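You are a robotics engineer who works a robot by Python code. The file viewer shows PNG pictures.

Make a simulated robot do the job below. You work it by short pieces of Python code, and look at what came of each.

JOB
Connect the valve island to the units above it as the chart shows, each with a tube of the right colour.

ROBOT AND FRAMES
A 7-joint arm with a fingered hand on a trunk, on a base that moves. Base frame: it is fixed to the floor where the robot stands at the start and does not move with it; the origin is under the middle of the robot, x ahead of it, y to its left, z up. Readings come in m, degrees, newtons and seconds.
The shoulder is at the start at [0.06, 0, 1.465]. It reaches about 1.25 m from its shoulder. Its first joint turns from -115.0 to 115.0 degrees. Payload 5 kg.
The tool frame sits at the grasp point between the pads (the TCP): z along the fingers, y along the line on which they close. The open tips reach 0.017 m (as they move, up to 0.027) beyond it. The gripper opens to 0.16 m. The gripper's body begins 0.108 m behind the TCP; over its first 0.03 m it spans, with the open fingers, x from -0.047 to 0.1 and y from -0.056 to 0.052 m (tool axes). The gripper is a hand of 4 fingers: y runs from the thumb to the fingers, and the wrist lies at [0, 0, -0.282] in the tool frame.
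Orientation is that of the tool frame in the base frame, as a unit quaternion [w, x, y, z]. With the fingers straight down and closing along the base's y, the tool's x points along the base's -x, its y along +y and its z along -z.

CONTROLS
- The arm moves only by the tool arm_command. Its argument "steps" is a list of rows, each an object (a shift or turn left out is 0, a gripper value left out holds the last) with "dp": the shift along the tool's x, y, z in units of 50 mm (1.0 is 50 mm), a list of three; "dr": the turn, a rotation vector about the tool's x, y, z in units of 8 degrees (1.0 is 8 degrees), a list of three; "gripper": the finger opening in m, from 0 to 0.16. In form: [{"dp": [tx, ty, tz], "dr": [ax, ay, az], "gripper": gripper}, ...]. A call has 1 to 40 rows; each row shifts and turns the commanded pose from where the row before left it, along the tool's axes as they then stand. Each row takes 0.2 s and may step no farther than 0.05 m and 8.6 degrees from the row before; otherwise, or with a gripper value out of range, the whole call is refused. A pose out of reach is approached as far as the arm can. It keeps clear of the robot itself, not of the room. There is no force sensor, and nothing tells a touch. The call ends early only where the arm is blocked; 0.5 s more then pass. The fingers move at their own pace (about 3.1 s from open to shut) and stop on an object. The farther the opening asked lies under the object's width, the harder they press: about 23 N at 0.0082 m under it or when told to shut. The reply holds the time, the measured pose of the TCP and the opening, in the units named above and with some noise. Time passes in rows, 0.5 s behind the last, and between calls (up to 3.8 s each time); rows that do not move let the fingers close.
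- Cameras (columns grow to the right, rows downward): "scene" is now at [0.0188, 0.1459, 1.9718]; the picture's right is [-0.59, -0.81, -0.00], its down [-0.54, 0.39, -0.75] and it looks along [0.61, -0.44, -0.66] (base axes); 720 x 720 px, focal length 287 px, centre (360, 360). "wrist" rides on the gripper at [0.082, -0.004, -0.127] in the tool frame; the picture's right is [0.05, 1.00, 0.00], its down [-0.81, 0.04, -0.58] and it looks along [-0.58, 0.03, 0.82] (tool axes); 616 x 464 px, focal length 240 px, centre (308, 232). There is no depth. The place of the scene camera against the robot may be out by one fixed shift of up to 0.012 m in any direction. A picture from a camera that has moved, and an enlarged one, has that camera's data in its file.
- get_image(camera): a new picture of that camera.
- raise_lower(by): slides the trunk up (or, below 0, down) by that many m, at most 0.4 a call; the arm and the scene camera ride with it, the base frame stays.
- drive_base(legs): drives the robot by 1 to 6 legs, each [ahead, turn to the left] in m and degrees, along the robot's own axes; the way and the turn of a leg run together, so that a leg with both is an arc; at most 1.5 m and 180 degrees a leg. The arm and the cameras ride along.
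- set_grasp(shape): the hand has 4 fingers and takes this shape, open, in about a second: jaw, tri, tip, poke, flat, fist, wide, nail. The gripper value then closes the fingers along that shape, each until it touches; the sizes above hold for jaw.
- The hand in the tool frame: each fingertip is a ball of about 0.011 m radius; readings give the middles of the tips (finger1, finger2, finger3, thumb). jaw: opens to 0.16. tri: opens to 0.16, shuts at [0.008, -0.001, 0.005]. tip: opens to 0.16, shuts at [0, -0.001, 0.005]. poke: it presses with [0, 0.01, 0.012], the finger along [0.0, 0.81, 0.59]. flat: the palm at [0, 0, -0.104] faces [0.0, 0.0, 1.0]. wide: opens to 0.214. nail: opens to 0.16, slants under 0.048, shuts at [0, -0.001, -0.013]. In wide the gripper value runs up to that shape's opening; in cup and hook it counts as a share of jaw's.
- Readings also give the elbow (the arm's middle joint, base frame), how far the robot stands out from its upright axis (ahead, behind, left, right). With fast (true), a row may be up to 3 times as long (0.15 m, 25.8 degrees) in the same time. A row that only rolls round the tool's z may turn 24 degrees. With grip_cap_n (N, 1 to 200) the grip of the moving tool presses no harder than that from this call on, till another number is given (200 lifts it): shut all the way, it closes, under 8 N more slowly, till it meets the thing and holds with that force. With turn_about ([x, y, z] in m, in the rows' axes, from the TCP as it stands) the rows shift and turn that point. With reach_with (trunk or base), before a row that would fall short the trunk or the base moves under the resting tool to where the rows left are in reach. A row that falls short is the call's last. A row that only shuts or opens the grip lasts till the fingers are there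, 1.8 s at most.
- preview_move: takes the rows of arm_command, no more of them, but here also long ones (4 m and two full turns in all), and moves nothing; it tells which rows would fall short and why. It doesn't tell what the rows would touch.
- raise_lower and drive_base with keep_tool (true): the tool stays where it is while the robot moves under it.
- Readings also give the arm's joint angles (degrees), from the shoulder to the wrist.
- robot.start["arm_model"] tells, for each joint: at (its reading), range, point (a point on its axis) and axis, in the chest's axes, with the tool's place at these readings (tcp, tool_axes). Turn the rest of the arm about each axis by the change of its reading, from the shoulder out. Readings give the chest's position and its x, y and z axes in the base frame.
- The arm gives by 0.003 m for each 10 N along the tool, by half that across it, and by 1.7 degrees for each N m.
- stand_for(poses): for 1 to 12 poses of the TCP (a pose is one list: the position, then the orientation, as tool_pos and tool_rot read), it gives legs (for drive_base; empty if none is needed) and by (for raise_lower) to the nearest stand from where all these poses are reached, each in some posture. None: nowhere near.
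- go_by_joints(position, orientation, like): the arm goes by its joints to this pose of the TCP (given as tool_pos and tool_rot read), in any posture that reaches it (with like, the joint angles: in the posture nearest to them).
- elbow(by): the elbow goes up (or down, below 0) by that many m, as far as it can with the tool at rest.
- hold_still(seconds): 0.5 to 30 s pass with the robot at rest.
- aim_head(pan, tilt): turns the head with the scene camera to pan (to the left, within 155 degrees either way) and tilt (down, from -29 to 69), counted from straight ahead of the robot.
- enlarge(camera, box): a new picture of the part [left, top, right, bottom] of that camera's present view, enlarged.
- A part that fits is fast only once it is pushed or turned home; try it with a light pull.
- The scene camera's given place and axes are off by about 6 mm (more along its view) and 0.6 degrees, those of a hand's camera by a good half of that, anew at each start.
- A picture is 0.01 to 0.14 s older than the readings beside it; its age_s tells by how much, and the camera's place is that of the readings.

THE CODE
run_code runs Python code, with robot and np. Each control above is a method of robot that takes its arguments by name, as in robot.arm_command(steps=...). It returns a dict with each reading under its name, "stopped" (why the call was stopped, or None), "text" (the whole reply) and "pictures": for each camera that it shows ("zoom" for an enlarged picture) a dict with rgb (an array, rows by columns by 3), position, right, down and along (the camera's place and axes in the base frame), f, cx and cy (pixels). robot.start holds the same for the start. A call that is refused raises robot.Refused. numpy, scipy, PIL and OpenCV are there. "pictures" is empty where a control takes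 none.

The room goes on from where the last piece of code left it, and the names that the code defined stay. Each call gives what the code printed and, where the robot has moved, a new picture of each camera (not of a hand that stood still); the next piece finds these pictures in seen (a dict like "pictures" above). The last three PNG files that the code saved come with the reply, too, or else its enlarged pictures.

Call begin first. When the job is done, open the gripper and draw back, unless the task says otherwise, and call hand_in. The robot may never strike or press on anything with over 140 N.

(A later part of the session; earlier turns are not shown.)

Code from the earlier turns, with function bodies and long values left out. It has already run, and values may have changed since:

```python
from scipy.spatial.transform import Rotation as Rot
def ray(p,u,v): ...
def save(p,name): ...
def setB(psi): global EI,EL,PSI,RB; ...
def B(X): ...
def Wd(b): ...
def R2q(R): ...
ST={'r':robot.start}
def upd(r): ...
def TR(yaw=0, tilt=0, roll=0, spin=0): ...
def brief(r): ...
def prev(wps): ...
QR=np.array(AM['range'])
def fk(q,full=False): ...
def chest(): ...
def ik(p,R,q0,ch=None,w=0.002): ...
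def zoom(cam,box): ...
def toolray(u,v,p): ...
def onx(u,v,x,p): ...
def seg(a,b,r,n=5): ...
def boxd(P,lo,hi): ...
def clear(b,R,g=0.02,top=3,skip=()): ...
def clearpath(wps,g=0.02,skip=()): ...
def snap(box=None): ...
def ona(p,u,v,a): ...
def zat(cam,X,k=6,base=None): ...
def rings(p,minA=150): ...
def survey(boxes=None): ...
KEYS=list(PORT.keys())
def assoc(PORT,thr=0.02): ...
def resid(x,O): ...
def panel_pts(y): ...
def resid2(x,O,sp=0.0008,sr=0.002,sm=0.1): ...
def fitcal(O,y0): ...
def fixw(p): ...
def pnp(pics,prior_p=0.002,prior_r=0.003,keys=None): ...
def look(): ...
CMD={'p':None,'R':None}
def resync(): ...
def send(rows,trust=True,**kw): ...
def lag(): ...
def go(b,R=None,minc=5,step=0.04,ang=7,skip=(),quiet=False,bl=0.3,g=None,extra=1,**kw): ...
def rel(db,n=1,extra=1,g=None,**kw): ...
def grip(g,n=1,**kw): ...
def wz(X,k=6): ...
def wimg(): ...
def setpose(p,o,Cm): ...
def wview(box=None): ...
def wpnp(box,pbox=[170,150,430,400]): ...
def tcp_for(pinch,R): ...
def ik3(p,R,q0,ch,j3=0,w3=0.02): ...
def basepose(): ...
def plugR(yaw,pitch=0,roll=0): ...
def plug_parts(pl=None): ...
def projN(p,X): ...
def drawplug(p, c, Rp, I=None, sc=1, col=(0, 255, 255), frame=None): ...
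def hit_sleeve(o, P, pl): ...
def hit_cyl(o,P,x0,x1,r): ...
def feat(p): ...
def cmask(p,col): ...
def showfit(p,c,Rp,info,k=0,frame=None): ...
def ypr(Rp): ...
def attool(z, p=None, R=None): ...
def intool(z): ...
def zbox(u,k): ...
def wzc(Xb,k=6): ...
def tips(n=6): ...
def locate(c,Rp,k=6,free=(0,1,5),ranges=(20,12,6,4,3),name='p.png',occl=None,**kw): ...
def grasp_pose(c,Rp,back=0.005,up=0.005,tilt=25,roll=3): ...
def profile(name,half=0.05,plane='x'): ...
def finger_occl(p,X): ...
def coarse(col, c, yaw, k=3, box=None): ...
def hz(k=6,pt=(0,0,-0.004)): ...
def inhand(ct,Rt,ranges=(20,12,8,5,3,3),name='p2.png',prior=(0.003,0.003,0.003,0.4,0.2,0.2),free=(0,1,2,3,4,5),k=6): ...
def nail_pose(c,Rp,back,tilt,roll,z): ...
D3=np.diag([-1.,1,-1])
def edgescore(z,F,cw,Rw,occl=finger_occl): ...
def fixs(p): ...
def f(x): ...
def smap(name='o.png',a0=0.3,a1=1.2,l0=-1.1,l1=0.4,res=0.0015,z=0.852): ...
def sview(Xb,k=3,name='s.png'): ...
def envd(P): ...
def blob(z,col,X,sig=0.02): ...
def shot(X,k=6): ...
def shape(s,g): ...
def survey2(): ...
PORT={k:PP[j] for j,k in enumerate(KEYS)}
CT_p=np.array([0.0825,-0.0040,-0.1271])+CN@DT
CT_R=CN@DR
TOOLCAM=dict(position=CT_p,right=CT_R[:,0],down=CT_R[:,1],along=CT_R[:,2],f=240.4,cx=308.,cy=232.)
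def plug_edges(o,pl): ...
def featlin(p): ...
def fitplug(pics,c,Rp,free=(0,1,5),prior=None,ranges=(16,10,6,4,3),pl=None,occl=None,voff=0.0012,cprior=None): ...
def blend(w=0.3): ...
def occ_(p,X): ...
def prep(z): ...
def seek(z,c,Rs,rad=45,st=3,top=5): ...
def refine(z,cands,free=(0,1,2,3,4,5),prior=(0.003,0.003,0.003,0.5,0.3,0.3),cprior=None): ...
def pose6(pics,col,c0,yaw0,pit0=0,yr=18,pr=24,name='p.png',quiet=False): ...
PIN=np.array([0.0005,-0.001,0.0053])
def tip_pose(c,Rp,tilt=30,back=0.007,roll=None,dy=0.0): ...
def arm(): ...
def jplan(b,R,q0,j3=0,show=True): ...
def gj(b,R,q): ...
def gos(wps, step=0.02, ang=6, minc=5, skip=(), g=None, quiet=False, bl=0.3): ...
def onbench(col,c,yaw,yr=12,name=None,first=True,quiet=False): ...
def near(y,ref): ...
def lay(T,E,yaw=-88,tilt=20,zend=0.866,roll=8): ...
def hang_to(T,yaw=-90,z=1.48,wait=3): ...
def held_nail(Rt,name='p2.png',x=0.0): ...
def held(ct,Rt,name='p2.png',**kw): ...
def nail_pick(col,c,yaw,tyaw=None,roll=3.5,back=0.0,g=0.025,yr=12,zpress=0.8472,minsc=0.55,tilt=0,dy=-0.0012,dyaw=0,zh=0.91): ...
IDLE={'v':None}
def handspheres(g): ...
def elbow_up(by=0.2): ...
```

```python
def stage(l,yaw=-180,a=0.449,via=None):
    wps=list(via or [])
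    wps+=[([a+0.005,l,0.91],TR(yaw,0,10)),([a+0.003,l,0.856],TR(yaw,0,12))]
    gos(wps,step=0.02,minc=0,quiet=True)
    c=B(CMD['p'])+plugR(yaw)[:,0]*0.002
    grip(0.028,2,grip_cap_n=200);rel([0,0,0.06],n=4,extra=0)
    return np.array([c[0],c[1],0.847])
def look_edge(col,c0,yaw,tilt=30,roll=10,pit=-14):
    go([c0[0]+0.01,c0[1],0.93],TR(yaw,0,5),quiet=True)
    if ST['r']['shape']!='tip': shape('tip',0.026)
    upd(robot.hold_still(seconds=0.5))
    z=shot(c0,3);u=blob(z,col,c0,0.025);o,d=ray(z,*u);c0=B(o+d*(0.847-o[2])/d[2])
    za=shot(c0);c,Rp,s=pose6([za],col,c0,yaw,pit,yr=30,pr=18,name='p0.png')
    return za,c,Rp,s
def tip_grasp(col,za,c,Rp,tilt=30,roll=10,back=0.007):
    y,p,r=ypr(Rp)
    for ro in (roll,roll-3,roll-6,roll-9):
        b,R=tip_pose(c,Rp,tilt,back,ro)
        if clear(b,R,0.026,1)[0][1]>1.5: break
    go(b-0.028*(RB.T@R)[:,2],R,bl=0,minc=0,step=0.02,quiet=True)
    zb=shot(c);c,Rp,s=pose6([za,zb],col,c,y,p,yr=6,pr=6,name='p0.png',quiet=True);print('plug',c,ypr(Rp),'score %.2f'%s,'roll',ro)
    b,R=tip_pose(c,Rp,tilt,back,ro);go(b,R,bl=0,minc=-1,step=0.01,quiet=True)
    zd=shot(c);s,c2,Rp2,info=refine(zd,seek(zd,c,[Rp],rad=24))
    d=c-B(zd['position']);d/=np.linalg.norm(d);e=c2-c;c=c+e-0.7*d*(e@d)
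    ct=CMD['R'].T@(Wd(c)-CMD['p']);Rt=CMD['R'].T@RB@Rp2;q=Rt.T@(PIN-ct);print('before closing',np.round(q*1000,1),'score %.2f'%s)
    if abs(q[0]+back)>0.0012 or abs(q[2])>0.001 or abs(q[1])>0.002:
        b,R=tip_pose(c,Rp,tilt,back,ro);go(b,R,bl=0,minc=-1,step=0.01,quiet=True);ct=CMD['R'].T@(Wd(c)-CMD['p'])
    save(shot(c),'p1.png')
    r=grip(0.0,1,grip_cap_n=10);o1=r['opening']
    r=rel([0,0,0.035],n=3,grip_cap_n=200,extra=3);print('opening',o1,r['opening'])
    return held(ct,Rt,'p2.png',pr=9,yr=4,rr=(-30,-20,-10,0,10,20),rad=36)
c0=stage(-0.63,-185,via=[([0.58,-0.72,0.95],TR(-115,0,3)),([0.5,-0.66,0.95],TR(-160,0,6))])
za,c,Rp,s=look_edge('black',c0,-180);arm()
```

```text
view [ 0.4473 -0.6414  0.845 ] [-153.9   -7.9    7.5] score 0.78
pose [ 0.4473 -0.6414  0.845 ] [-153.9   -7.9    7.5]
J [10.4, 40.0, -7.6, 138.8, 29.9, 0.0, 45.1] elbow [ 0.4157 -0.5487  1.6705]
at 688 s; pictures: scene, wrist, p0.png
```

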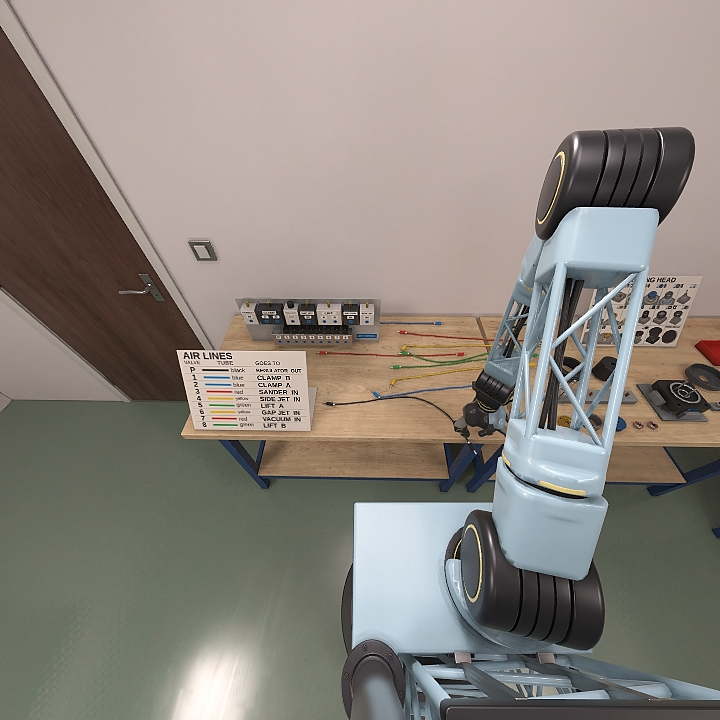

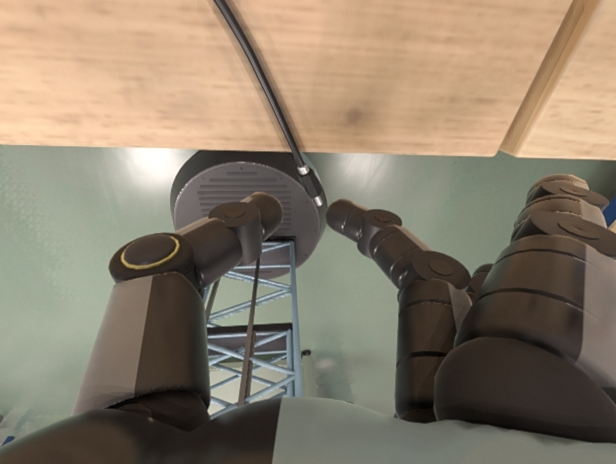

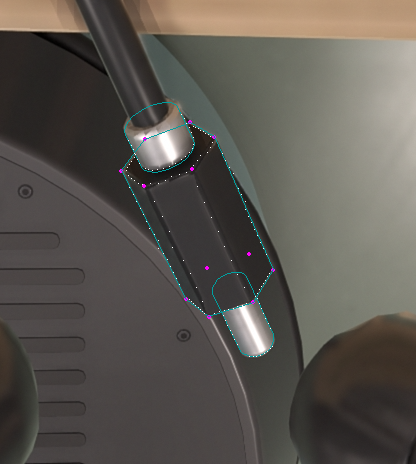

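```python
def best_roll(c,Rp,tilt,back):
    r=ypr(Rp)[2];opts=[]
    IDLE['v']=[np.array([0.125,-0.0145])]
    try:
        for ro in range(0,48,3):
            b,R=tip_pose(c,Rp,tilt,back,ro);cl=clear(b,R,0.026,1)[0][1]
            off=abs((ro-r-30+30)%60-30)
            if cl>2: opts.append((off+0.05*abs(ro-25),ro,cl))
    finally: IDLE['v']=None
    if not opts: raise Exception('no roll clears')
    return min(opts)[1]
def tip_grasp(col,za,c,Rp,tilt=30,back=0.007):
    y,p,r=ypr(Rp);ro=best_roll(c,Rp,tilt,back);b,R=tip_pose(c,Rp,tilt,back,ro)
    go(b-0.028*(RB.T@R)[:,2],R,bl=0,minc=0,step=0.02,quiet=True)
    zb=shot(c);c,Rp,s=pose6([za,zb],col,c,y,p,yr=6,pr=6,name='p0.png',quiet=True);print('plug',c,ypr(Rp),'score %.2f'%s,'roll',ro)
    if s<0.5: raise Exception('poor fit')
    b,R=tip_pose(c,Rp,tilt,back,ro);go(b,R,bl=0,minc=-1,step=0.01,quiet=True)
    zd=shot(c);s,c2,Rp2,info=refine(zd,seek(zd,c,[Rp],rad=24),prior=(0.002,0.002,0.002,0.15,0.08,0.08))
    d=c-B(zd['position']);d/=np.linalg.norm(d);e=c2-c;c=c+e-0.7*d*(e@d)
    ct=CMD['R'].T@(Wd(c)-CMD['p']);Rt=CMD['R'].T@RB@Rp2;q=Rt.T@(PIN-ct);print('before closing',np.round(q*1000,1),'score %.2f'%s)
    showfit(zd,c2,Rp2,info).save('p1.png')
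    if s<0.45 or np.linalg.norm(e)>0.005: raise Exception('poor fit')
    if abs(q[0]+back)>0.0012 or np.hypot(q[1],q[2])>0.0012:
        b,R=tip_pose(c,Rp,tilt,back,ro);go(b,R,bl=0,minc=-1,step=0.01,quiet=True);ct=CMD['R'].T@(Wd(c)-CMD['p'])
    r=grip(0.0,1,grip_cap_n=10);o1=r['opening']
    r=rel([0,0,0.035],n=3,grip_cap_n=200,extra=3);print('opening',o1,r['opening'])
    y,p,r=ypr(D3@Rt)
    return held(ct,D3@plugR(y,p,30),'p2.png',pr=6,yr=4,rr=(-10,0,10,30),rad=30)
ct,Rt,z,sc=tip_grasp('black',za,c,Rp);arm()
```

```text
plug [ 0.4477 -0.6432  0.8477] [-154.7   -8.4    8.7] score 0.78 roll 36
before closing [-6.7  0.8 -0.2] score 0.81
opening 0.0101 0.0101
held rel [ -1.4 -28.6  25.6] pinch in plug [-6.6 -1.6 -0.5] world [ 0.4479 -0.6432  0.8845] [-156.5   -8.    62. ] score 0.76
J [-43.2, 68.9, -41.7, 131.4, 26.0, 10.8, 68.8] elbow [ 0.4311 -0.1735  1.465 ]
at 695 s; pictures: scene, wrist, p0.png, p1.png, p2.png
```

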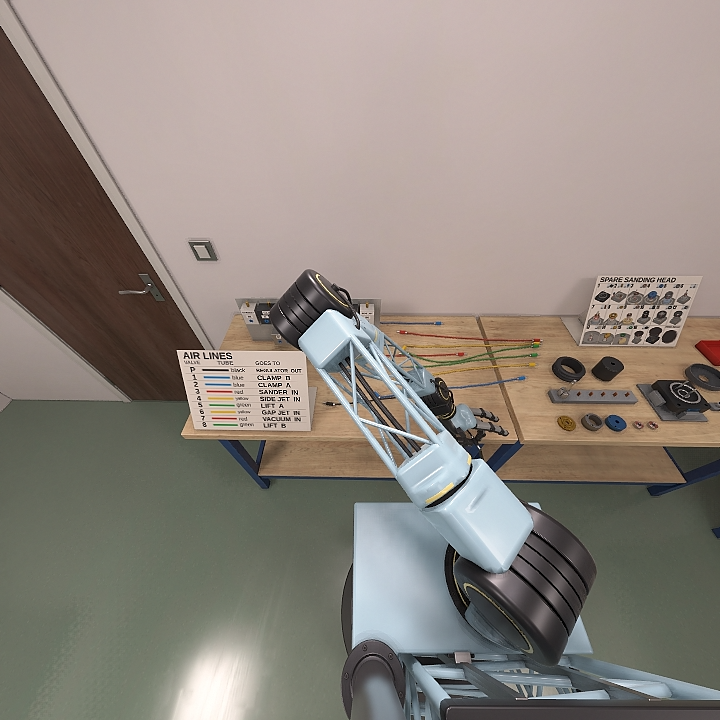

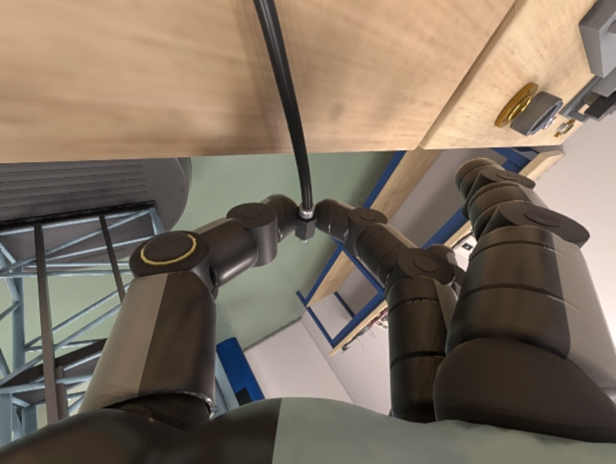

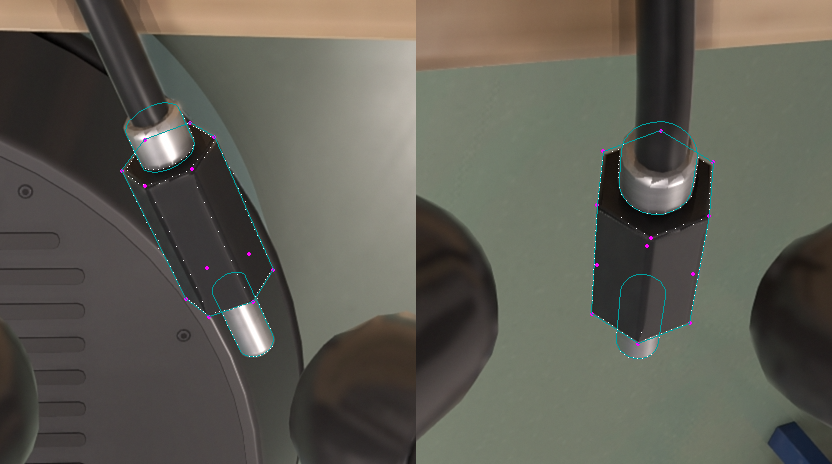

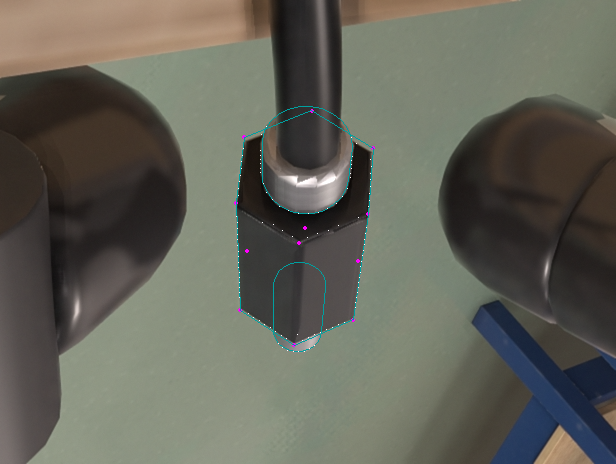

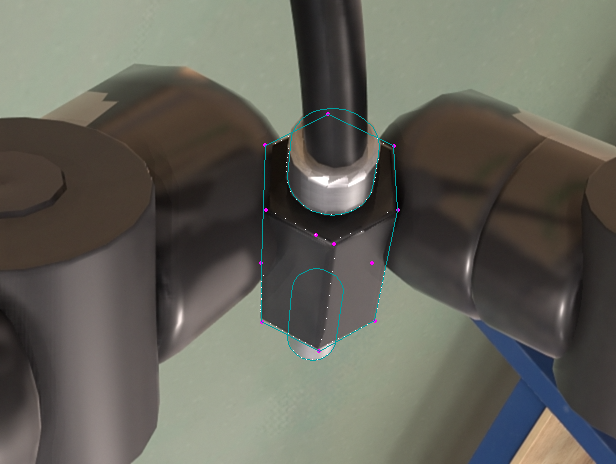

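```python
gos([([0.5,-0.6,1.05],TR(-140,12,8)),([0.55,-0.5,1.27],TR(-90,12,0))],step=0.025);
gos([([0.60,-0.38,1.42],TR(-30,25,5)),([0.62,-0.35,1.47],TR(10,30,15))],step=0.02);arm()
upd(robot.hold_still(seconds=2))
ct,Rt,z,sc=held(ct,Rt,None,pr=3)
z=sview([0.6,-0.3,1.1],2.2)
```

```text
at [ 0.55 -0.5   1.27] lag [-0.4  1.6  0.3] [-0.05  0.03  0.01] J [-33.0, 7.5, -30.3, 122.6, -10.5, 52.2, 10.5] elbow z 1.80 clr ('th/bench', 36.8)
at [ 0.62 -0.35  1.47] lag [-0.6  1.6  1. ] [-0.11  0.01 -0.32] J [-50.7, -10.1, -39.2, 116.3, 8.9, 40.9, -89.6] elbow z 1.81 clr ('f1/units', 340.2)
J [-50.7, -10.1, -39.2, 116.3, 8.9, 40.9, -89.6] elbow [ 0.0595 -0.5461  1.8117]
held rel [ -1.7 -24.7  25. ] pinch in plug [-6.5 -1.6 -0.1] world [ 0.6282 -0.3469  1.467 ] [ 7.1  4.7 40.9] score 0.71
at 706 s; pictures: scene, wrist, s.png
```

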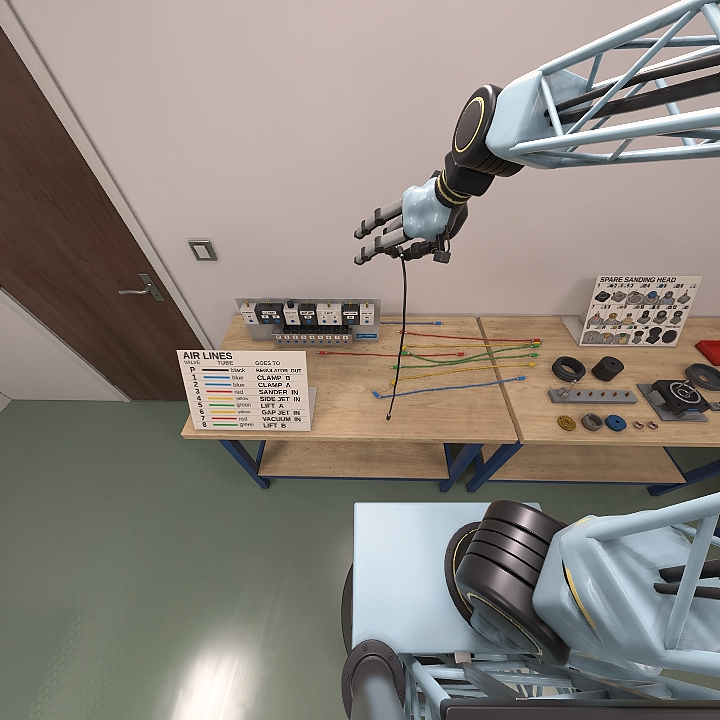

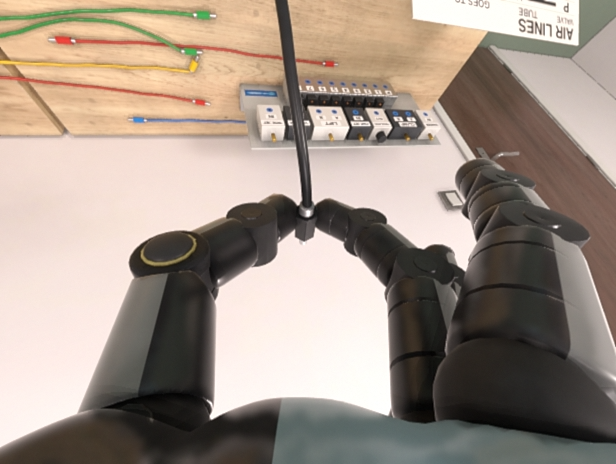

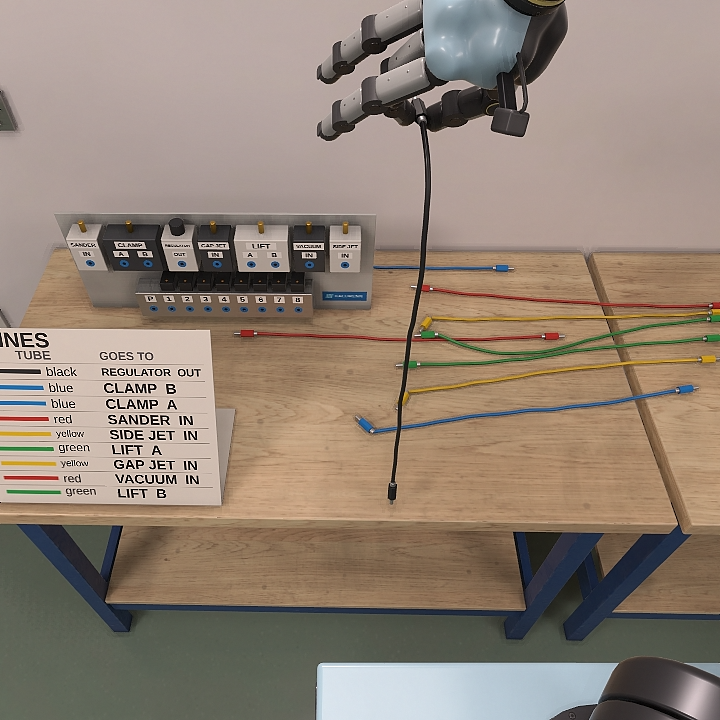

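```python
def ins_pose(port,gap,ct,Rt,roll,off=(0,0,0),dyp=(0,0)):
    y,p,r=ypr(D3@Rt);Rb=plugR(dyp[0],dyp[1],roll)@plugR(y,p,0).T@D3
    tip=ct+0.027*Rt[:,0]
    return PORT[port]-[gap,0,0]+np.asarray(off)-Rb@tip,RB@Rb
for ro in (35,42,46,50,54,58):
    b,R=ins_pose('P',-0.014,ct,Rt,ro);f3=b+RB.T@R@np.array(ST['r']['fingertips'][2])
    b2,R2=ins_pose('P',0.015,ct,Rt,ro)
    print(ro,'f3',f3,clear(b,R,0.011,4),clear(b2,R2,0.011,1,skip=('bench','island','units','valves')))
b,R=ins_pose('P',0.02,ct,Rt,50)
wps=[([0.66,-0.31,1.40],TR(10,32,25)),([0.72,-0.24,1.28],TR(10,28,45)),([0.78,-0.14,1.13],R),([0.805,-0.02,1.0],R),([0.82,0.07,0.93],R),(b,R)]
print(b,clearpath([(np.array(b_),R_) for b_,R_ in wps],0.011));print(prev([(Wd(b_),R_) for b_,R_ in wps]))
```

```text
35 f3 [0.8989 0.1759 0.9577] [('f3/units', 4.8), ('th/island', 6.4), ('f2/island', 7.4), ('th/bench', 23.8)] [('wrist/chart', 8.7)]
42 f3 [0.8989 0.1676 0.966 ] [('f3/units', 1.9), ('th/island', 6.4), ('f2/island', 7.4), ('th/bench', 19.5)] [('wrist/chart', 5.6)]
46 f3 [0.8989 0.1624 0.9703] [('f3/units', 0.5), ('th/island', 6.4), ('f2/island', 7.4), ('th/bench', 16.9)] [('wrist/chart', 4.0)]
50 f3 [0.8989 0.1569 0.9741] [('f3/units', -1.3), ('th/island', 6.4), ('f2/island', 7.4), ('th/bench', 12.2)] [('wrist/chart', 4.1)]
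54 f3 [0.8989 0.1511 0.9776] [('f3/units', -3.0), ('th/island', 6.4), ('th/bench', 6.9), ('f2/island', 7.4)] [('wrist/chart', 5.9)]
58 f3 [0.8989 0.1451 0.9807] [('f3/units', -4.2), ('th/bench', 1.7), ('th/island', 6.4), ('f2/island', 7.4)] [('wrist/chart', 8.7)]
[0.8384 0.1004 0.8958] ('wrist/chart', -1.1)
every row is in reach
fingertips at the last pose, as now bent (base frame): [[0.826, -0.055, 0.956], [0.838, -0.122, 0.903], [0.874, -0.086, 0.973], [0.833, -0.141, 0.882]]
at 710 s; pictures: scene, wrist
```

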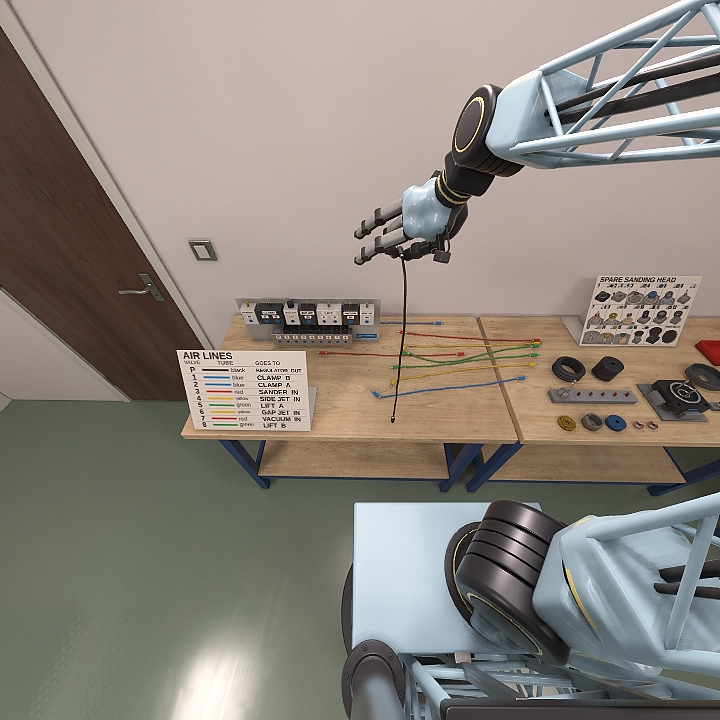

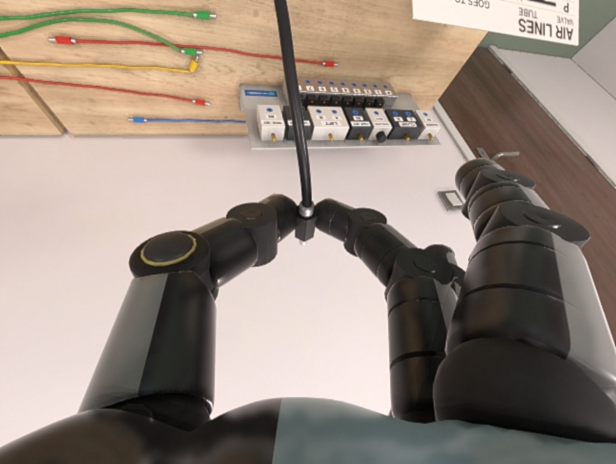

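```python
def forearm_clear(w=None,e=None):
    if w is None: w=B(CMD['p']+CMD['R']@[0,0,-0.282])
    if e is None: e=B(ST['r']['elbow'])
    P=w+(e-w)*np.linspace(0.06,1,30)[:,None];D=envd(P);k=min(D,key=lambda k:D[k].min())
    return k,round(float(D[k].min()-0.056)*1000,1)
def forearm_pred(b,R):
    q,e=ik(Wd(b),R,np.array(ST['r']['joint angles']));c,Cc=chest();p,Rr,pts=fk(q,True)
    return forearm_clear(B(Wd(b)+R@[0,0,-0.282]),B(c+Cc@pts[3])),np.round(q)
b,R=ins_pose('P',0.012,ct,Rt,46)
gos([([0.66,-0.31,1.40],TR(10,32,25)),([0.72,-0.24,1.28],TR(10,28,42)),([0.78,-0.15,1.13],R),([0.815,-0.05,1.0],R)],step=0.02)
arm();print(forearm_clear(),forearm_pred(b,R),clear(b,R,0.011))
z=sview([0.72,-0.1,1.0],3)
```

```text
at [ 0.815 -0.05   1.   ] lag [ 0.1  0.  -2.2] [ 0.01  0.04 -0.04] J [-42.0, 59.2, -28.7, 98.6, 124.6, 48.3, -157.5] elbow z 1.54 clr ('cam/chart', 22.8)
J [-42.0, 59.2, -28.7, 98.6, 124.6, 48.3, -157.5] elbow [ 0.4071 -0.1981  1.538 ]
('chart', 119.6) (('chart', -17.1), array([ -45.,   74.,  -24.,   76.,  128.,   37., -151.])) [('wrist/chart', 6.9), ('th/bench', 16.9), ('f3/units', 19.8)]
at 717 s; pictures: scene, wrist, s.png
```

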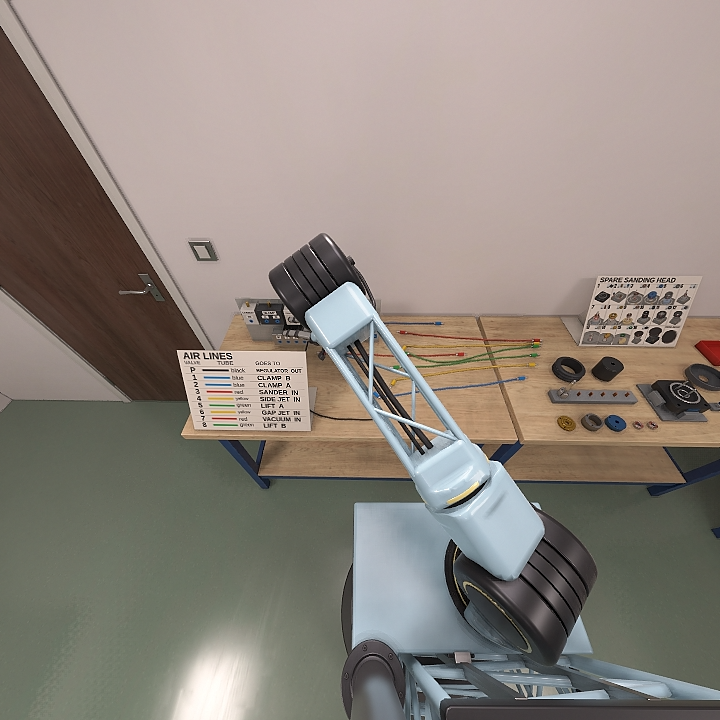

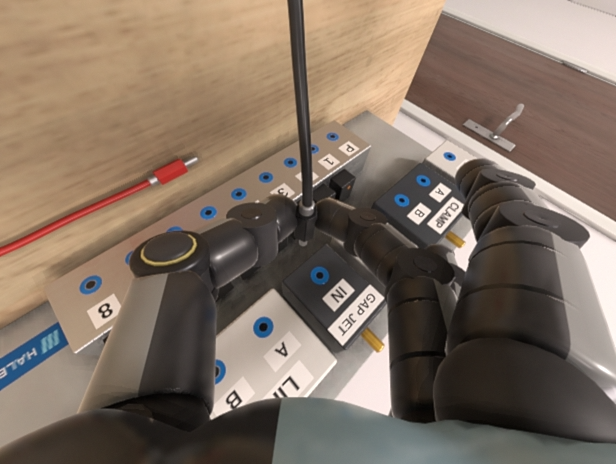

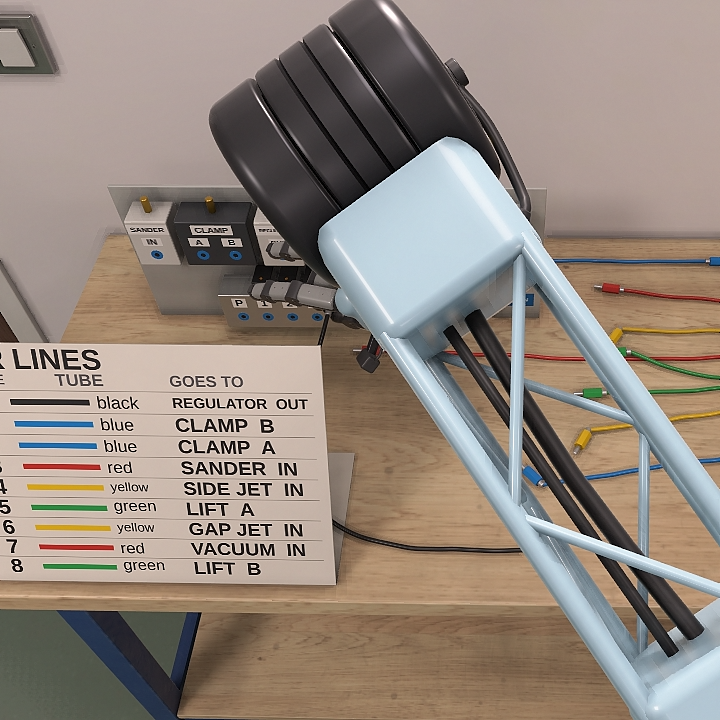

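```python
def swivel(j3,st=12):
    p,R=CMD['p'].copy(),CMD['R'].copy()
    while abs(ST['r']['joint angles'][2]-j3)>4:
        qa=np.array(ST['r']['joint angles']);t=qa[2]+np.clip(j3-qa[2],-st,st)
        q,e=ik3(p,R,qa,chest(),t)
        if e>0.05 or np.any(q<QR[:,0]+2) or np.any(q>QR[:,1]-2) or np.abs(q-qa).max()>50: print('swivel limit',np.round(q));break
        c,Cc=chest();fc=forearm_clear(None,B(c+Cc@fk(q,True)[2][3]))
        if fc[1]<10 and fc[1]<forearm_clear()[1]: print('swivel stop',fc);break
        r=upd(robot.go_by_joints(position=[float(x) for x in p],orientation=R2q(R),like=[float(x) for x in q]))
        if r['stopped']: print(r['stopped']);resync();break
        if abs(r['joint angles'][2]-qa[2])<2: print('no swivel');break
    arm();print(lag(),forearm_clear())
swivel(30)
print(forearm_pred(b,R))
```

```text
swivel limit [ -25.   55.   -5.   99.  122.   35. -171.]
J [-33.8, 56.1, -17.4, 98.5, 122.5, 41.5, -163.6] elbow [ 0.4326 -0.2489  1.5574]
(array([0.9, 1.3, 0.3]), array([ 0.01,  0.03, -0.03])) ('chart', 123.1)
(('chart', -8.9), array([ -39.,   72.,  -13.,   76.,  126.,   31., -158.]))
at 719 s; pictures: scene, wrist
```

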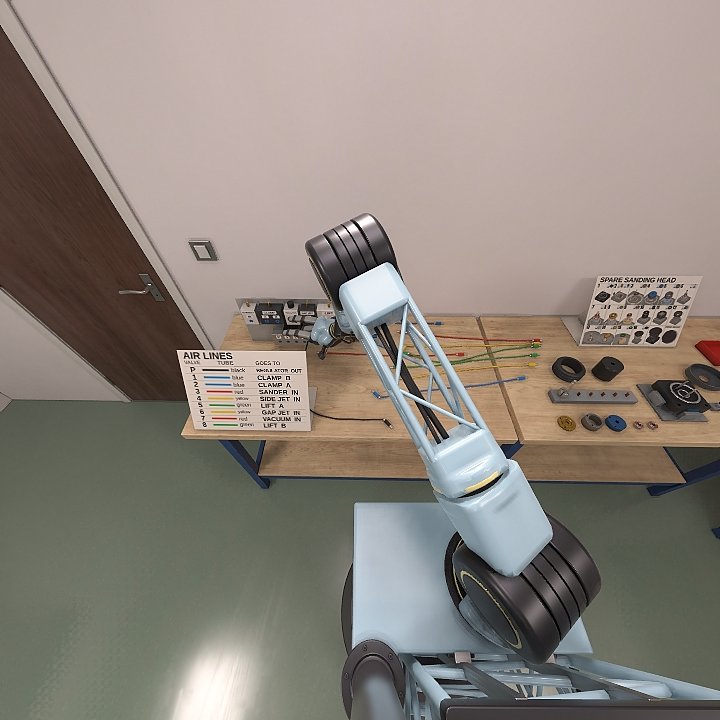

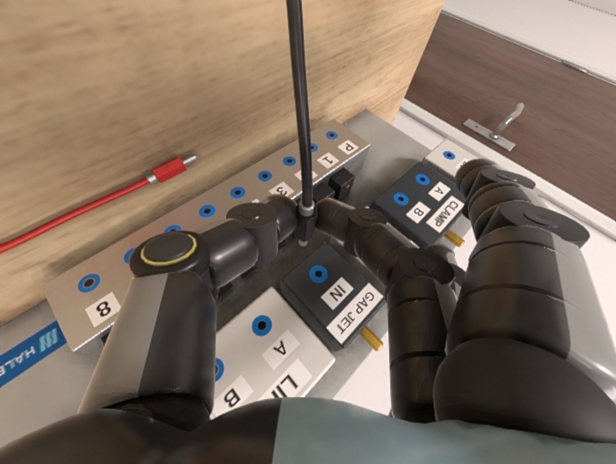

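```python
def table(b,R,dzs=(0,),j3s=(-20,0,20,40,60),base=None):
    c,Cc=chest()
    if base is not None: c=Wd([base[0],base[1],c[2]])
    for dz in dzs:
        ch=(c+[0,0,dz],Cc)
        for j3 in j3s:
            q,e=ik3(Wd(b),R,np.array([-20+j3*0.7,70,j3,80,100,40,-150.]),ch,j3)
            if q[5]<0: q[4]+=180;q[5]*=-1;q[6]+=180
            q[4]=near(q[4],0);q[6]=near(q[6],-100);el=B(ch[0]+Cc@fk(q,True)[2][3])
            print('dz',dz,np.round(q),'e %.2f'%e,'elbow',np.round(el,2),forearm_clear(B(Wd(b)+R@[0,0,-0.282]),el))
table(b,R,dzs=(0.15,0,-0.15,-0.3))
print('port 8');b8,R8=ins_pose('8',0.012,ct,Rt,48);table(b8,R8,dzs=(0,-0.2),j3s=(0,30,55))
print('SIDE');b8,R8=ins_pose('SIDE',0.012,ct,Rt,55);table(b8,R8,dzs=(0,-0.2),j3s=(0,30,55))
```

```text
dz 0.15 [ -41.   89.  -20.   62.  134.   35. -157.] e 0.00 elbow [ 0.45 -0.16  1.43] ('chart', -10.7)
dz 0.15 [ -30.   87.   -0.   62.  129.   26. -173.] e 0.00 elbow [ 0.5  -0.23  1.45] ('chart', 1.9)
dz 0.15 [ -19.   89.   20.   62.  130.   17. -194.] e 0.00 elbow [ 0.53 -0.3   1.43] ('chart', 11.5)
dz 0.15 [ -10.   94.   40.   62.  157.    8. -241.] e 0.00 elbow [ 0.55 -0.37  1.39] ('chart', 16.9)
dz 0.15 [  -2.  104.   60.   62. -141.   11.   34.] e 0.00 elbow [ 0.55 -0.43  1.32] ('chart', 18.0)
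dz 0 [ -43.   73.  -20.   76.  127.   35. -153.] e 0.00 elbow [ 0.43 -0.16  1.42] ('chart', -14.2)
dz 0 [ -30.   71.   -0.   76.  125.   25. -168.] e 0.00 elbow [ 0.48 -0.23  1.44] ('chart', 0.2)
dz 0 [ -18.   73.   20.   76.  133.   14. -193.] e 0.00 elbow [ 0.53 -0.31  1.42] ('chart', 11.5)
dz 0 [  -7.   79.   40.   76. -178.    8. -259.] e 0.00 elbow [ 0.56 -0.39  1.37] ('chart', 18.0)
dz 0 [   2.   90.   60.   76. -130.   16.   33.] e 0.00 elbow [ 0.57 -0.46  1.29] ('chart', 19.6)
dz -0.15 [ -43.   59.  -20.   83.  114.   32. -142.] e 0.00 elbow [ 0.4  -0.19  1.38] ('chart', -19.6)
dz -0.15 [ -30.   57.   -0.   83.  110.   21. -152.] e 0.00 elbow [ 0.45 -0.26  1.4 ] ('chart', -4.6)
dz -0.15 [ -18.   59.   20.   83.  113.   10. -168.] e 0.00 elbow [ 0.49 -0.33  1.39] ('chart', 7.6)
dz -0.15 [  -6.   65.   40.   83. -143.    4.   74.] e 0.00 elbow [ 0.53 -0.4   1.35] ('chart', 15.6)
dz -0.15 [   3.   76.   60.   83. -110.   17.   24.] e 0.00 elbow [ 0.56 -0.47  1.27] ('chart', 19.0)
dz -0.3 [ -43.   47.  -20.   83.   93.   30. -123.] e 0.00 elbow [ 0.36 -0.22  1.32] ('chart', -22.8)
dz -0.3 [ -30.   46.   -0.   83.   81.   20. -121.] e 0.00 elbow [ 0.4  -0.28  1.33] ('chart', -9.0)
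dz -0.3 [ -18.   47.   20.   83.   58.   11. -108.] e 0.00 elbow [ 0.44 -0.35  1.32] ('chart', 2.6)
dz -0.3 [ -6.  53.  40.  83. -29.   7. -33.] e 0.00 elbow [ 0.48 -0.41  1.29] ('chart', 11.3)
dz -0.3 [  3.  62.  60.  83. -78.  18.   3.] e 0.00 elbow [ 0.52 -0.47  1.23] ('chart', 16.6)
port 8
dz 0 [  -8.   65.   -0.   95.  115.   41. -179.] e 0.00 elbow [ 0.53 -0.41  1.49] ('units', 136.6)
dz 0 [  14.   71.   30.   95.  111.   20. -197.] e 0.00 elbow [ 0.54 -0.57  1.44] ('units', 139.7)
dz 0 [  30.   85.   55.   95. -148.    5.   42.] e 0.00 elbow [ 0.52 -0.7   1.33] ('units', 143.7)
dz -0.2 [  -8.   45.   -0.  102.  101.   38. -161.] e 0.00 elbow [ 0.45 -0.42  1.43] ('units', 141.2)
dz -0.2 [  14.   50.   30.  102.   91.   20. -165.] e 0.00 elbow [ 0.47 -0.56  1.41] ('units', 143.2)
dz -0.2 [  29.   61.   54.  102.   16.    2. -103.] e 0.00 elbow [ 0.48 -0.67  1.33] ('units', 145.1)
SIDE
dz 0 [   1.   55.   -0.  101.  103.   50. -170.] e 0.00 elbow [ 0.5  -0.49  1.57] ('units', 225.0)
dz 0 [  24.   60.   30.  101.   89.   29. -174.] e 0.00 elbow [ 0.49 -0.64  1.53] ('units', 230.6)
dz 0 [  40.   74.   55.  101.   50.    8. -150.] e 0.00 elbow [ 0.47 -0.76  1.43] ('units', 234.2)
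dz -0.2 [   1.   36.   -0.  104.   89.   48. -149.] e 0.00 elbow [ 0.4  -0.49  1.49] ('units', 227.1)
dz -0.2 [  24.   40.   30.  104.   75.   33. -146.] e 0.00 elbow [ 0.4  -0.6   1.47] ('units', 231.0)
dz -0.2 [  40.   51.   55.  104.   46.   18. -127.] e 0.00 elbow [ 0.41 -0.71  1.41] ('units', 233.9)
at 719 s; pictures: none, as the robot has not moved
```

```python
go([0.80,-0.07,1.0],None,quiet=True)
r=upd(robot.raise_lower(by=-0.25,keep_tool=True));print(r['stopped'],lag());arm()
if np.linalg.norm(lag()[0])>3: resync()
r=upd(robot.aim_head(pan=5,tilt=40))
swivel(58,st=8)
print(forearm_pred(b,R))
```

```text
None (array([0.5, 1.2, 0.7]), array([ 0.  ,  0.02, -0.02]))
J [-35.9, 36.6, -21.4, 103.8, 101.0, 37.8, -142.8] elbow [ 0.3421 -0.3034  1.4858]
swivel limit [ 18.  49.  54. 104. -63.   4.  -9.]
J [13.8, 44.3, 46.7, 103.8, 50.7, 2.8, -118.0] elbow [ 0.4351 -0.5379  1.445 ]
(array([-0.6, -0.6,  0.1]), array([-0.11, -0.13,  0.01])) ('chart', 150.4)
(('chart', 12.8), array([  -9.,   59.,   35.,   83.,   53.,   -0., -116.]))
at 734 s; pictures: scene, wrist
```

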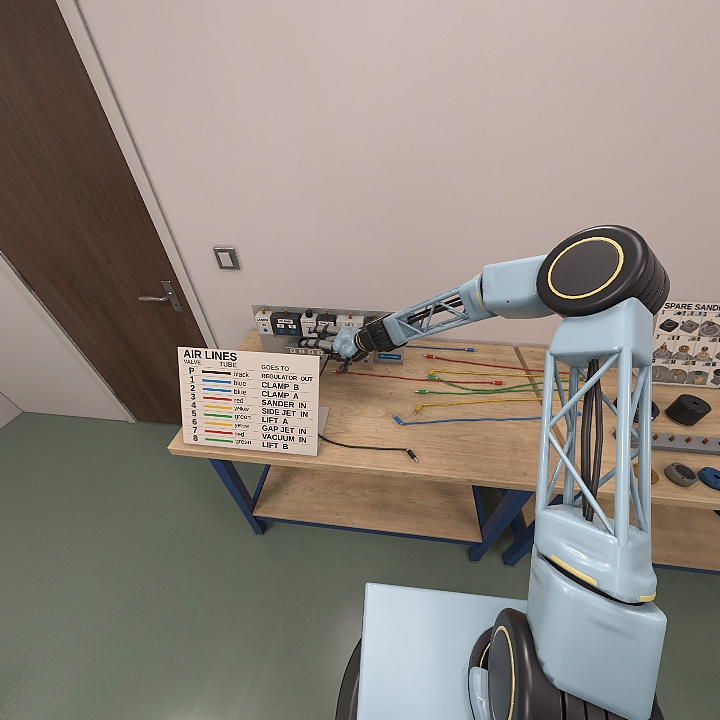

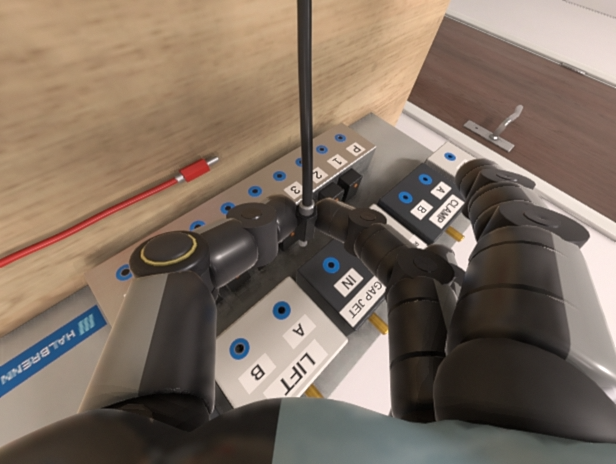

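```python
def hand_occ(Xb):
    S,N=handspheres(ST['r']['opening']);o=CT_p;Xt=(Wd(Xb)-CMD['p'])@CMD['R'];D=Xt-o;L=np.linalg.norm(D,axis=1);D=D/L[:,None];out=np.zeros(len(Xb),bool)
    for s,n in zip(S,N):
        if n in('f1','f2','f3','th'):
            tt=D@(s[:3]-o);dd=np.linalg.norm(s[:3]-o-tt[:,None]*D,axis=1);out|=(dd<s[3]-0.001)&(tt<L)
    return out
def relock(near_=None,nmax=5,quiet=False,apply=True):
    cam=attool(dict(TOOLCAM));P=np.array([PORT[k] for k in KEYS]);U=projN(cam,Wd(P))
    dep=(Wd(P)-cam['position'])@cam['along']
    ok=(dep>0.05)&(U[:,0]>15)&(U[:,0]<600)&(U[:,1]>12)&(U[:,1]<395)&~hand_occ(P)
    order=[i for i in np.argsort(np.linalg.norm(P-B(CMD['p']),axis=1)) if ok[i]]
    pics=[];cov=set()
    for i in order:
        if i in cov or len(pics)>=nmax: continue
        bx=zbox(U[i],4.5);pics.append(zoom('wrist',bx))
        cov|={j for j in order if bx[0]+12<U[j,0]<bx[2]-12 and bx[1]+12<U[j,1]<bx[3]-12}
    if not pics: pics=[zoom('wrist',zbox([308,232],2))]
    o,Cm,ks,e=pnp(pics,prior_p=0.001,prior_r=0.0012)
    R=Cm@CT_R.T;p=o-R@CT_p;d=B(p-CMD['p'])
    if not quiet: print('rings',ks,'hand off by',np.round(d*1000,1),np.round(np.degrees(B(Rot.from_matrix(R@CMD['R'].T).as_rotvec())),2))
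    if apply and ks: CMD['p'],CMD['R']=p,R
    return ks,d
ct,Rt,z,sc=held(ct,Rt,None,pr=3)
b,R=ins_pose('P',0.014,ct,Rt,46)
for w in ([0.825,-0.01,0.95],[0.84,0.04,0.915],[0.843,0.075,0.90],b):
    fp=forearm_pred(np.array(w),R)
    if fp[0][1]<3: print('forearm',fp);break
    go(w,R,step=0.015,minc=3,bl=0);print(forearm_clear());relock()
ct,Rt,z,sc=held(ct,Rt,'p2.png',pr=3)
z=sview([0.76,-0.02,1.0],4)
```

```text
held rel [ -1.5 -21.4  24.3] pinch in plug [-6.8 -1.1  0.4] world [ 0.8088 -0.0667  0.9972] [-2.3  2.4 70.3] score 0.70
at [ 0.825 -0.01   0.95 ] lag [-0.4  1.6  0.5] [-0.13 -0.3  -0.18] J [3.2, 50.0, 38.7, 94.6, 49.0, 6.4, -114.7] clr ('cam/chart', 15.5)
('chart', 96.2)
rings ['8', 'CA', 'GAP', 'P'] hand off by [-0.3  0.8 -0.5] [-0.16 -0.26 -0.2 ]
at [0.84  0.04  0.915] lag [-1.   0.5  1.7] [-0.04  0.17 -0.1 ] J [-3.0, 54.7, 35.5, 88.1, 48.0, 6.2, -112.3] clr ('f3/units', 15.3)
('chart', 59.3)
rings [] hand off by [-0.6 -0.4  0.9] [0.09 0.1  0.03]
at [0.843 0.075 0.9  ] lag [0.1 0.3 2.3] [-0.04  0.17 -0.1 ] J [-7.3, 56.7, 33.2, 84.4, 47.6, 5.9, -110.1] clr ('f3/units', 15.7)
('chart', 37.9)
rings ['1', '2'] hand off by [-0.6 -0.2  1.6] [ 0.05  0.1  -0.08]
at [0.8443 0.1003 0.8968] lag [ 0.1 -0.1 -0.6] [-0.04  0.17 -0.1 ] J [-11.2, 57.4, 30.2, 81.7, 50.7, 6.7, -110.7] clr ('th/bench', 18.0)
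('chart', 23.5)
rings ['1', 'P'] hand off by [-1.2  0.2 -0.6] [ 0.02  0.12 -0.03]
held rel [ -1.1 -22.7  24.6] pinch in plug [-7.1 -0.9  0.5] world [0.8516 0.1044 0.8926] [ 1.1 -0.8 70.5] score 0.74
at 739 s; pictures: scene, wrist, p2.png, s.png
```

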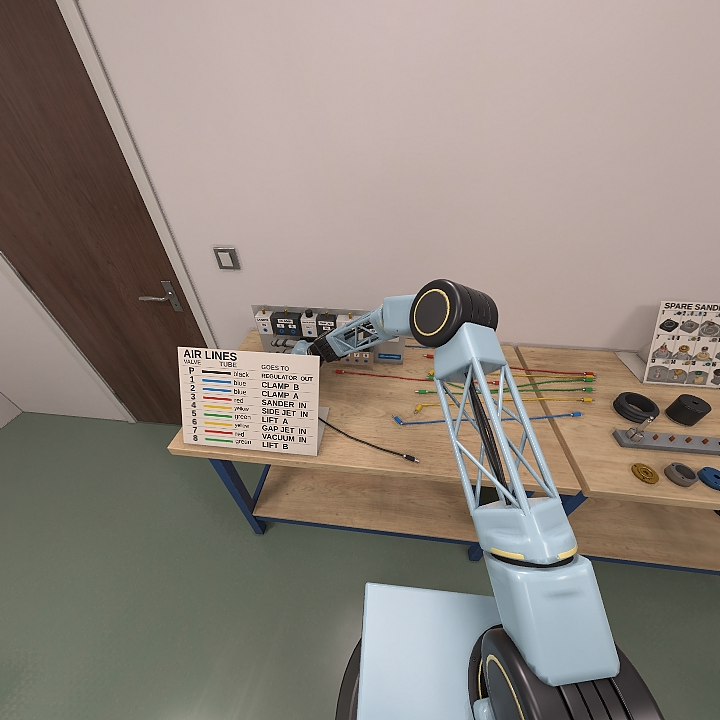

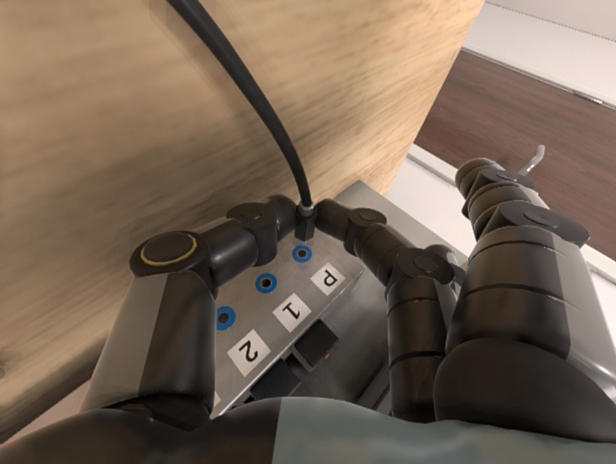

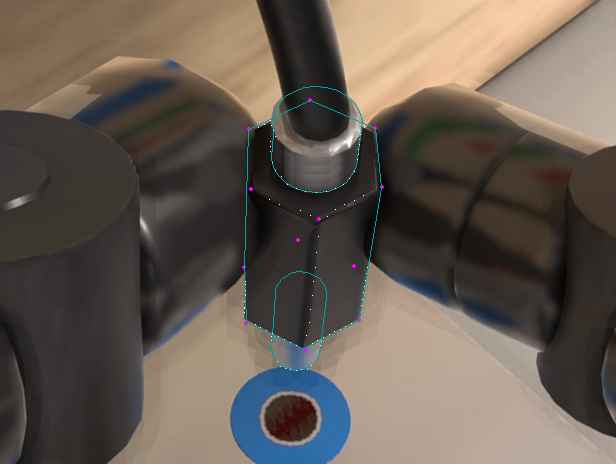

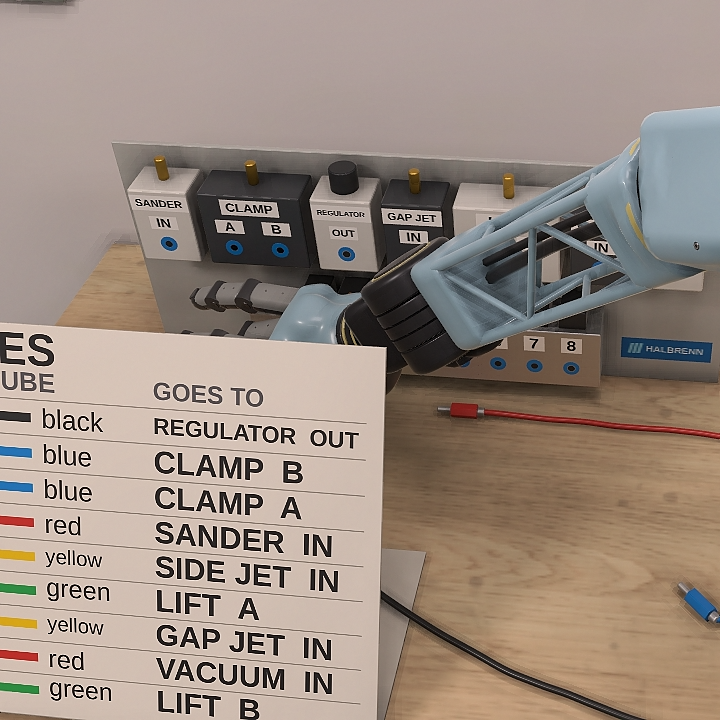

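```python
def tip_err(port,ct,Rt):
    tip=B(CMD['p']+CMD['R']@(ct+0.027*Rt[:,0]));ax=B(CMD['R']@Rt[:,0])
    return np.round((tip-PORT[port])*1000,2),np.round([np.degrees(np.arctan2(ax[1],ax[0])),np.degrees(np.arcsin(ax[2]))],1)
def track(ct,Rt,name='p2.png',quiet=True):
    # local refit of the held plug from its last pose
    cw=B(CMD['p']+CMD['R']@ct);z=shot(cw);prep(z);Rw=RB.T@CMD['R']@Rt
    cands=[(0,cw,Rw)]+seek(z,cw,[Rw],rad=15,top=1)
    sc,cw,Rw,info=refine(z,cands,prior=(0.0008,0.0008,0.0008,0.1,0.05,0.05))
    if name: showfit(z,cw,Rw,info).save(name)
    ct=CMD['R'].T@(Wd(cw)-CMD['p']);Rt=CMD['R'].T@RB@Rw
    if not quiet: print('held rel',ypr(D3@Rt),'pinch',np.round(Rt.T@(PIN-ct)*1000,1),'score %.2f'%sc)
    return ct,Rt,z,sc
for ro in (32,36,40,44):
    b,R=ins_pose('P',-0.014,ct,Rt,ro);b2,R2=ins_pose('P',0.012,ct,Rt,ro);print(ro,clear(b,R,0.011,2),clear(b2,R2,0.011,1,skip=('bench','island','units','valves')),forearm_pred(b2,R2)[0])
RO=38
go(*ins_pose('P',0.011,ct,Rt,RO),step=0.005,ang=3,minc=3,bl=0,extra=2);print(forearm_clear());relock();ct,Rt,z,sc=track(ct,Rt,quiet=False);print(tip_err('P',ct,Rt))
go(*ins_pose('P',0.003,ct,Rt,RO),step=0.003,minc=1,bl=0,extra=2);relock();ct,Rt,z,sc=track(ct,Rt,quiet=False);print(tip_err('P',ct,Rt))
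save(z,'p0.png')
```

```text
32 [('f3/units', 3.2), ('th/island', 7.0)] [('wrist/chart', 22.3)] ('chart', 6.1)
36 [('f3/units', 2.2), ('th/island', 7.0)] [('wrist/chart', 20.7)] ('chart', 3.0)
40 [('f3/units', 1.1), ('th/island', 7.0)] [('wrist/chart', 18.9)] ('chart', 5.3)
44 [('f3/units', -0.6), ('th/island', 7.0)] [('wrist/chart', 17.1)] ('chart', 14.1)
at [0.847  0.1008 0.8974] lag [ 2.   0.2 -1.2] [0.14 0.03 0.45] J [-24.8, 53.4, 10.7, 78.8, 48.4, 13.1, -98.5] clr ('th/bench', 18.0)
('chart', 3.9)
rings [] hand off by [ 0.7 -1.  -0.8] [0.05 0.06 0.36]
held rel [ -1.1 -22.5  24.3] pinch [-7.2 -0.8  0.6] score 0.77
(array([-10.88,   0.  ,  -0.1 ]), array([-0.1,  0.1]))
at [0.8549 0.1007 0.8976] lag [1.5 0.6 0.1] [-0.03 -0.16  0.42] J [-25.3, 54.1, 9.7, 77.2, 47.9, 14.1, -97.7] clr ('f3/units', 14.3)
rings [] hand off by [ 1.9  0.1 -1.6] [ 0.   -0.19  0.21]
held rel [ -1.  -22.6  24.4] pinch [-7.3 -0.8  0.7] score 0.79
(array([-2.86,  0.14, -0.05]), array([0.1, 0. ]))
at 742 s; pictures: scene, wrist, p2.png, p0.png
```

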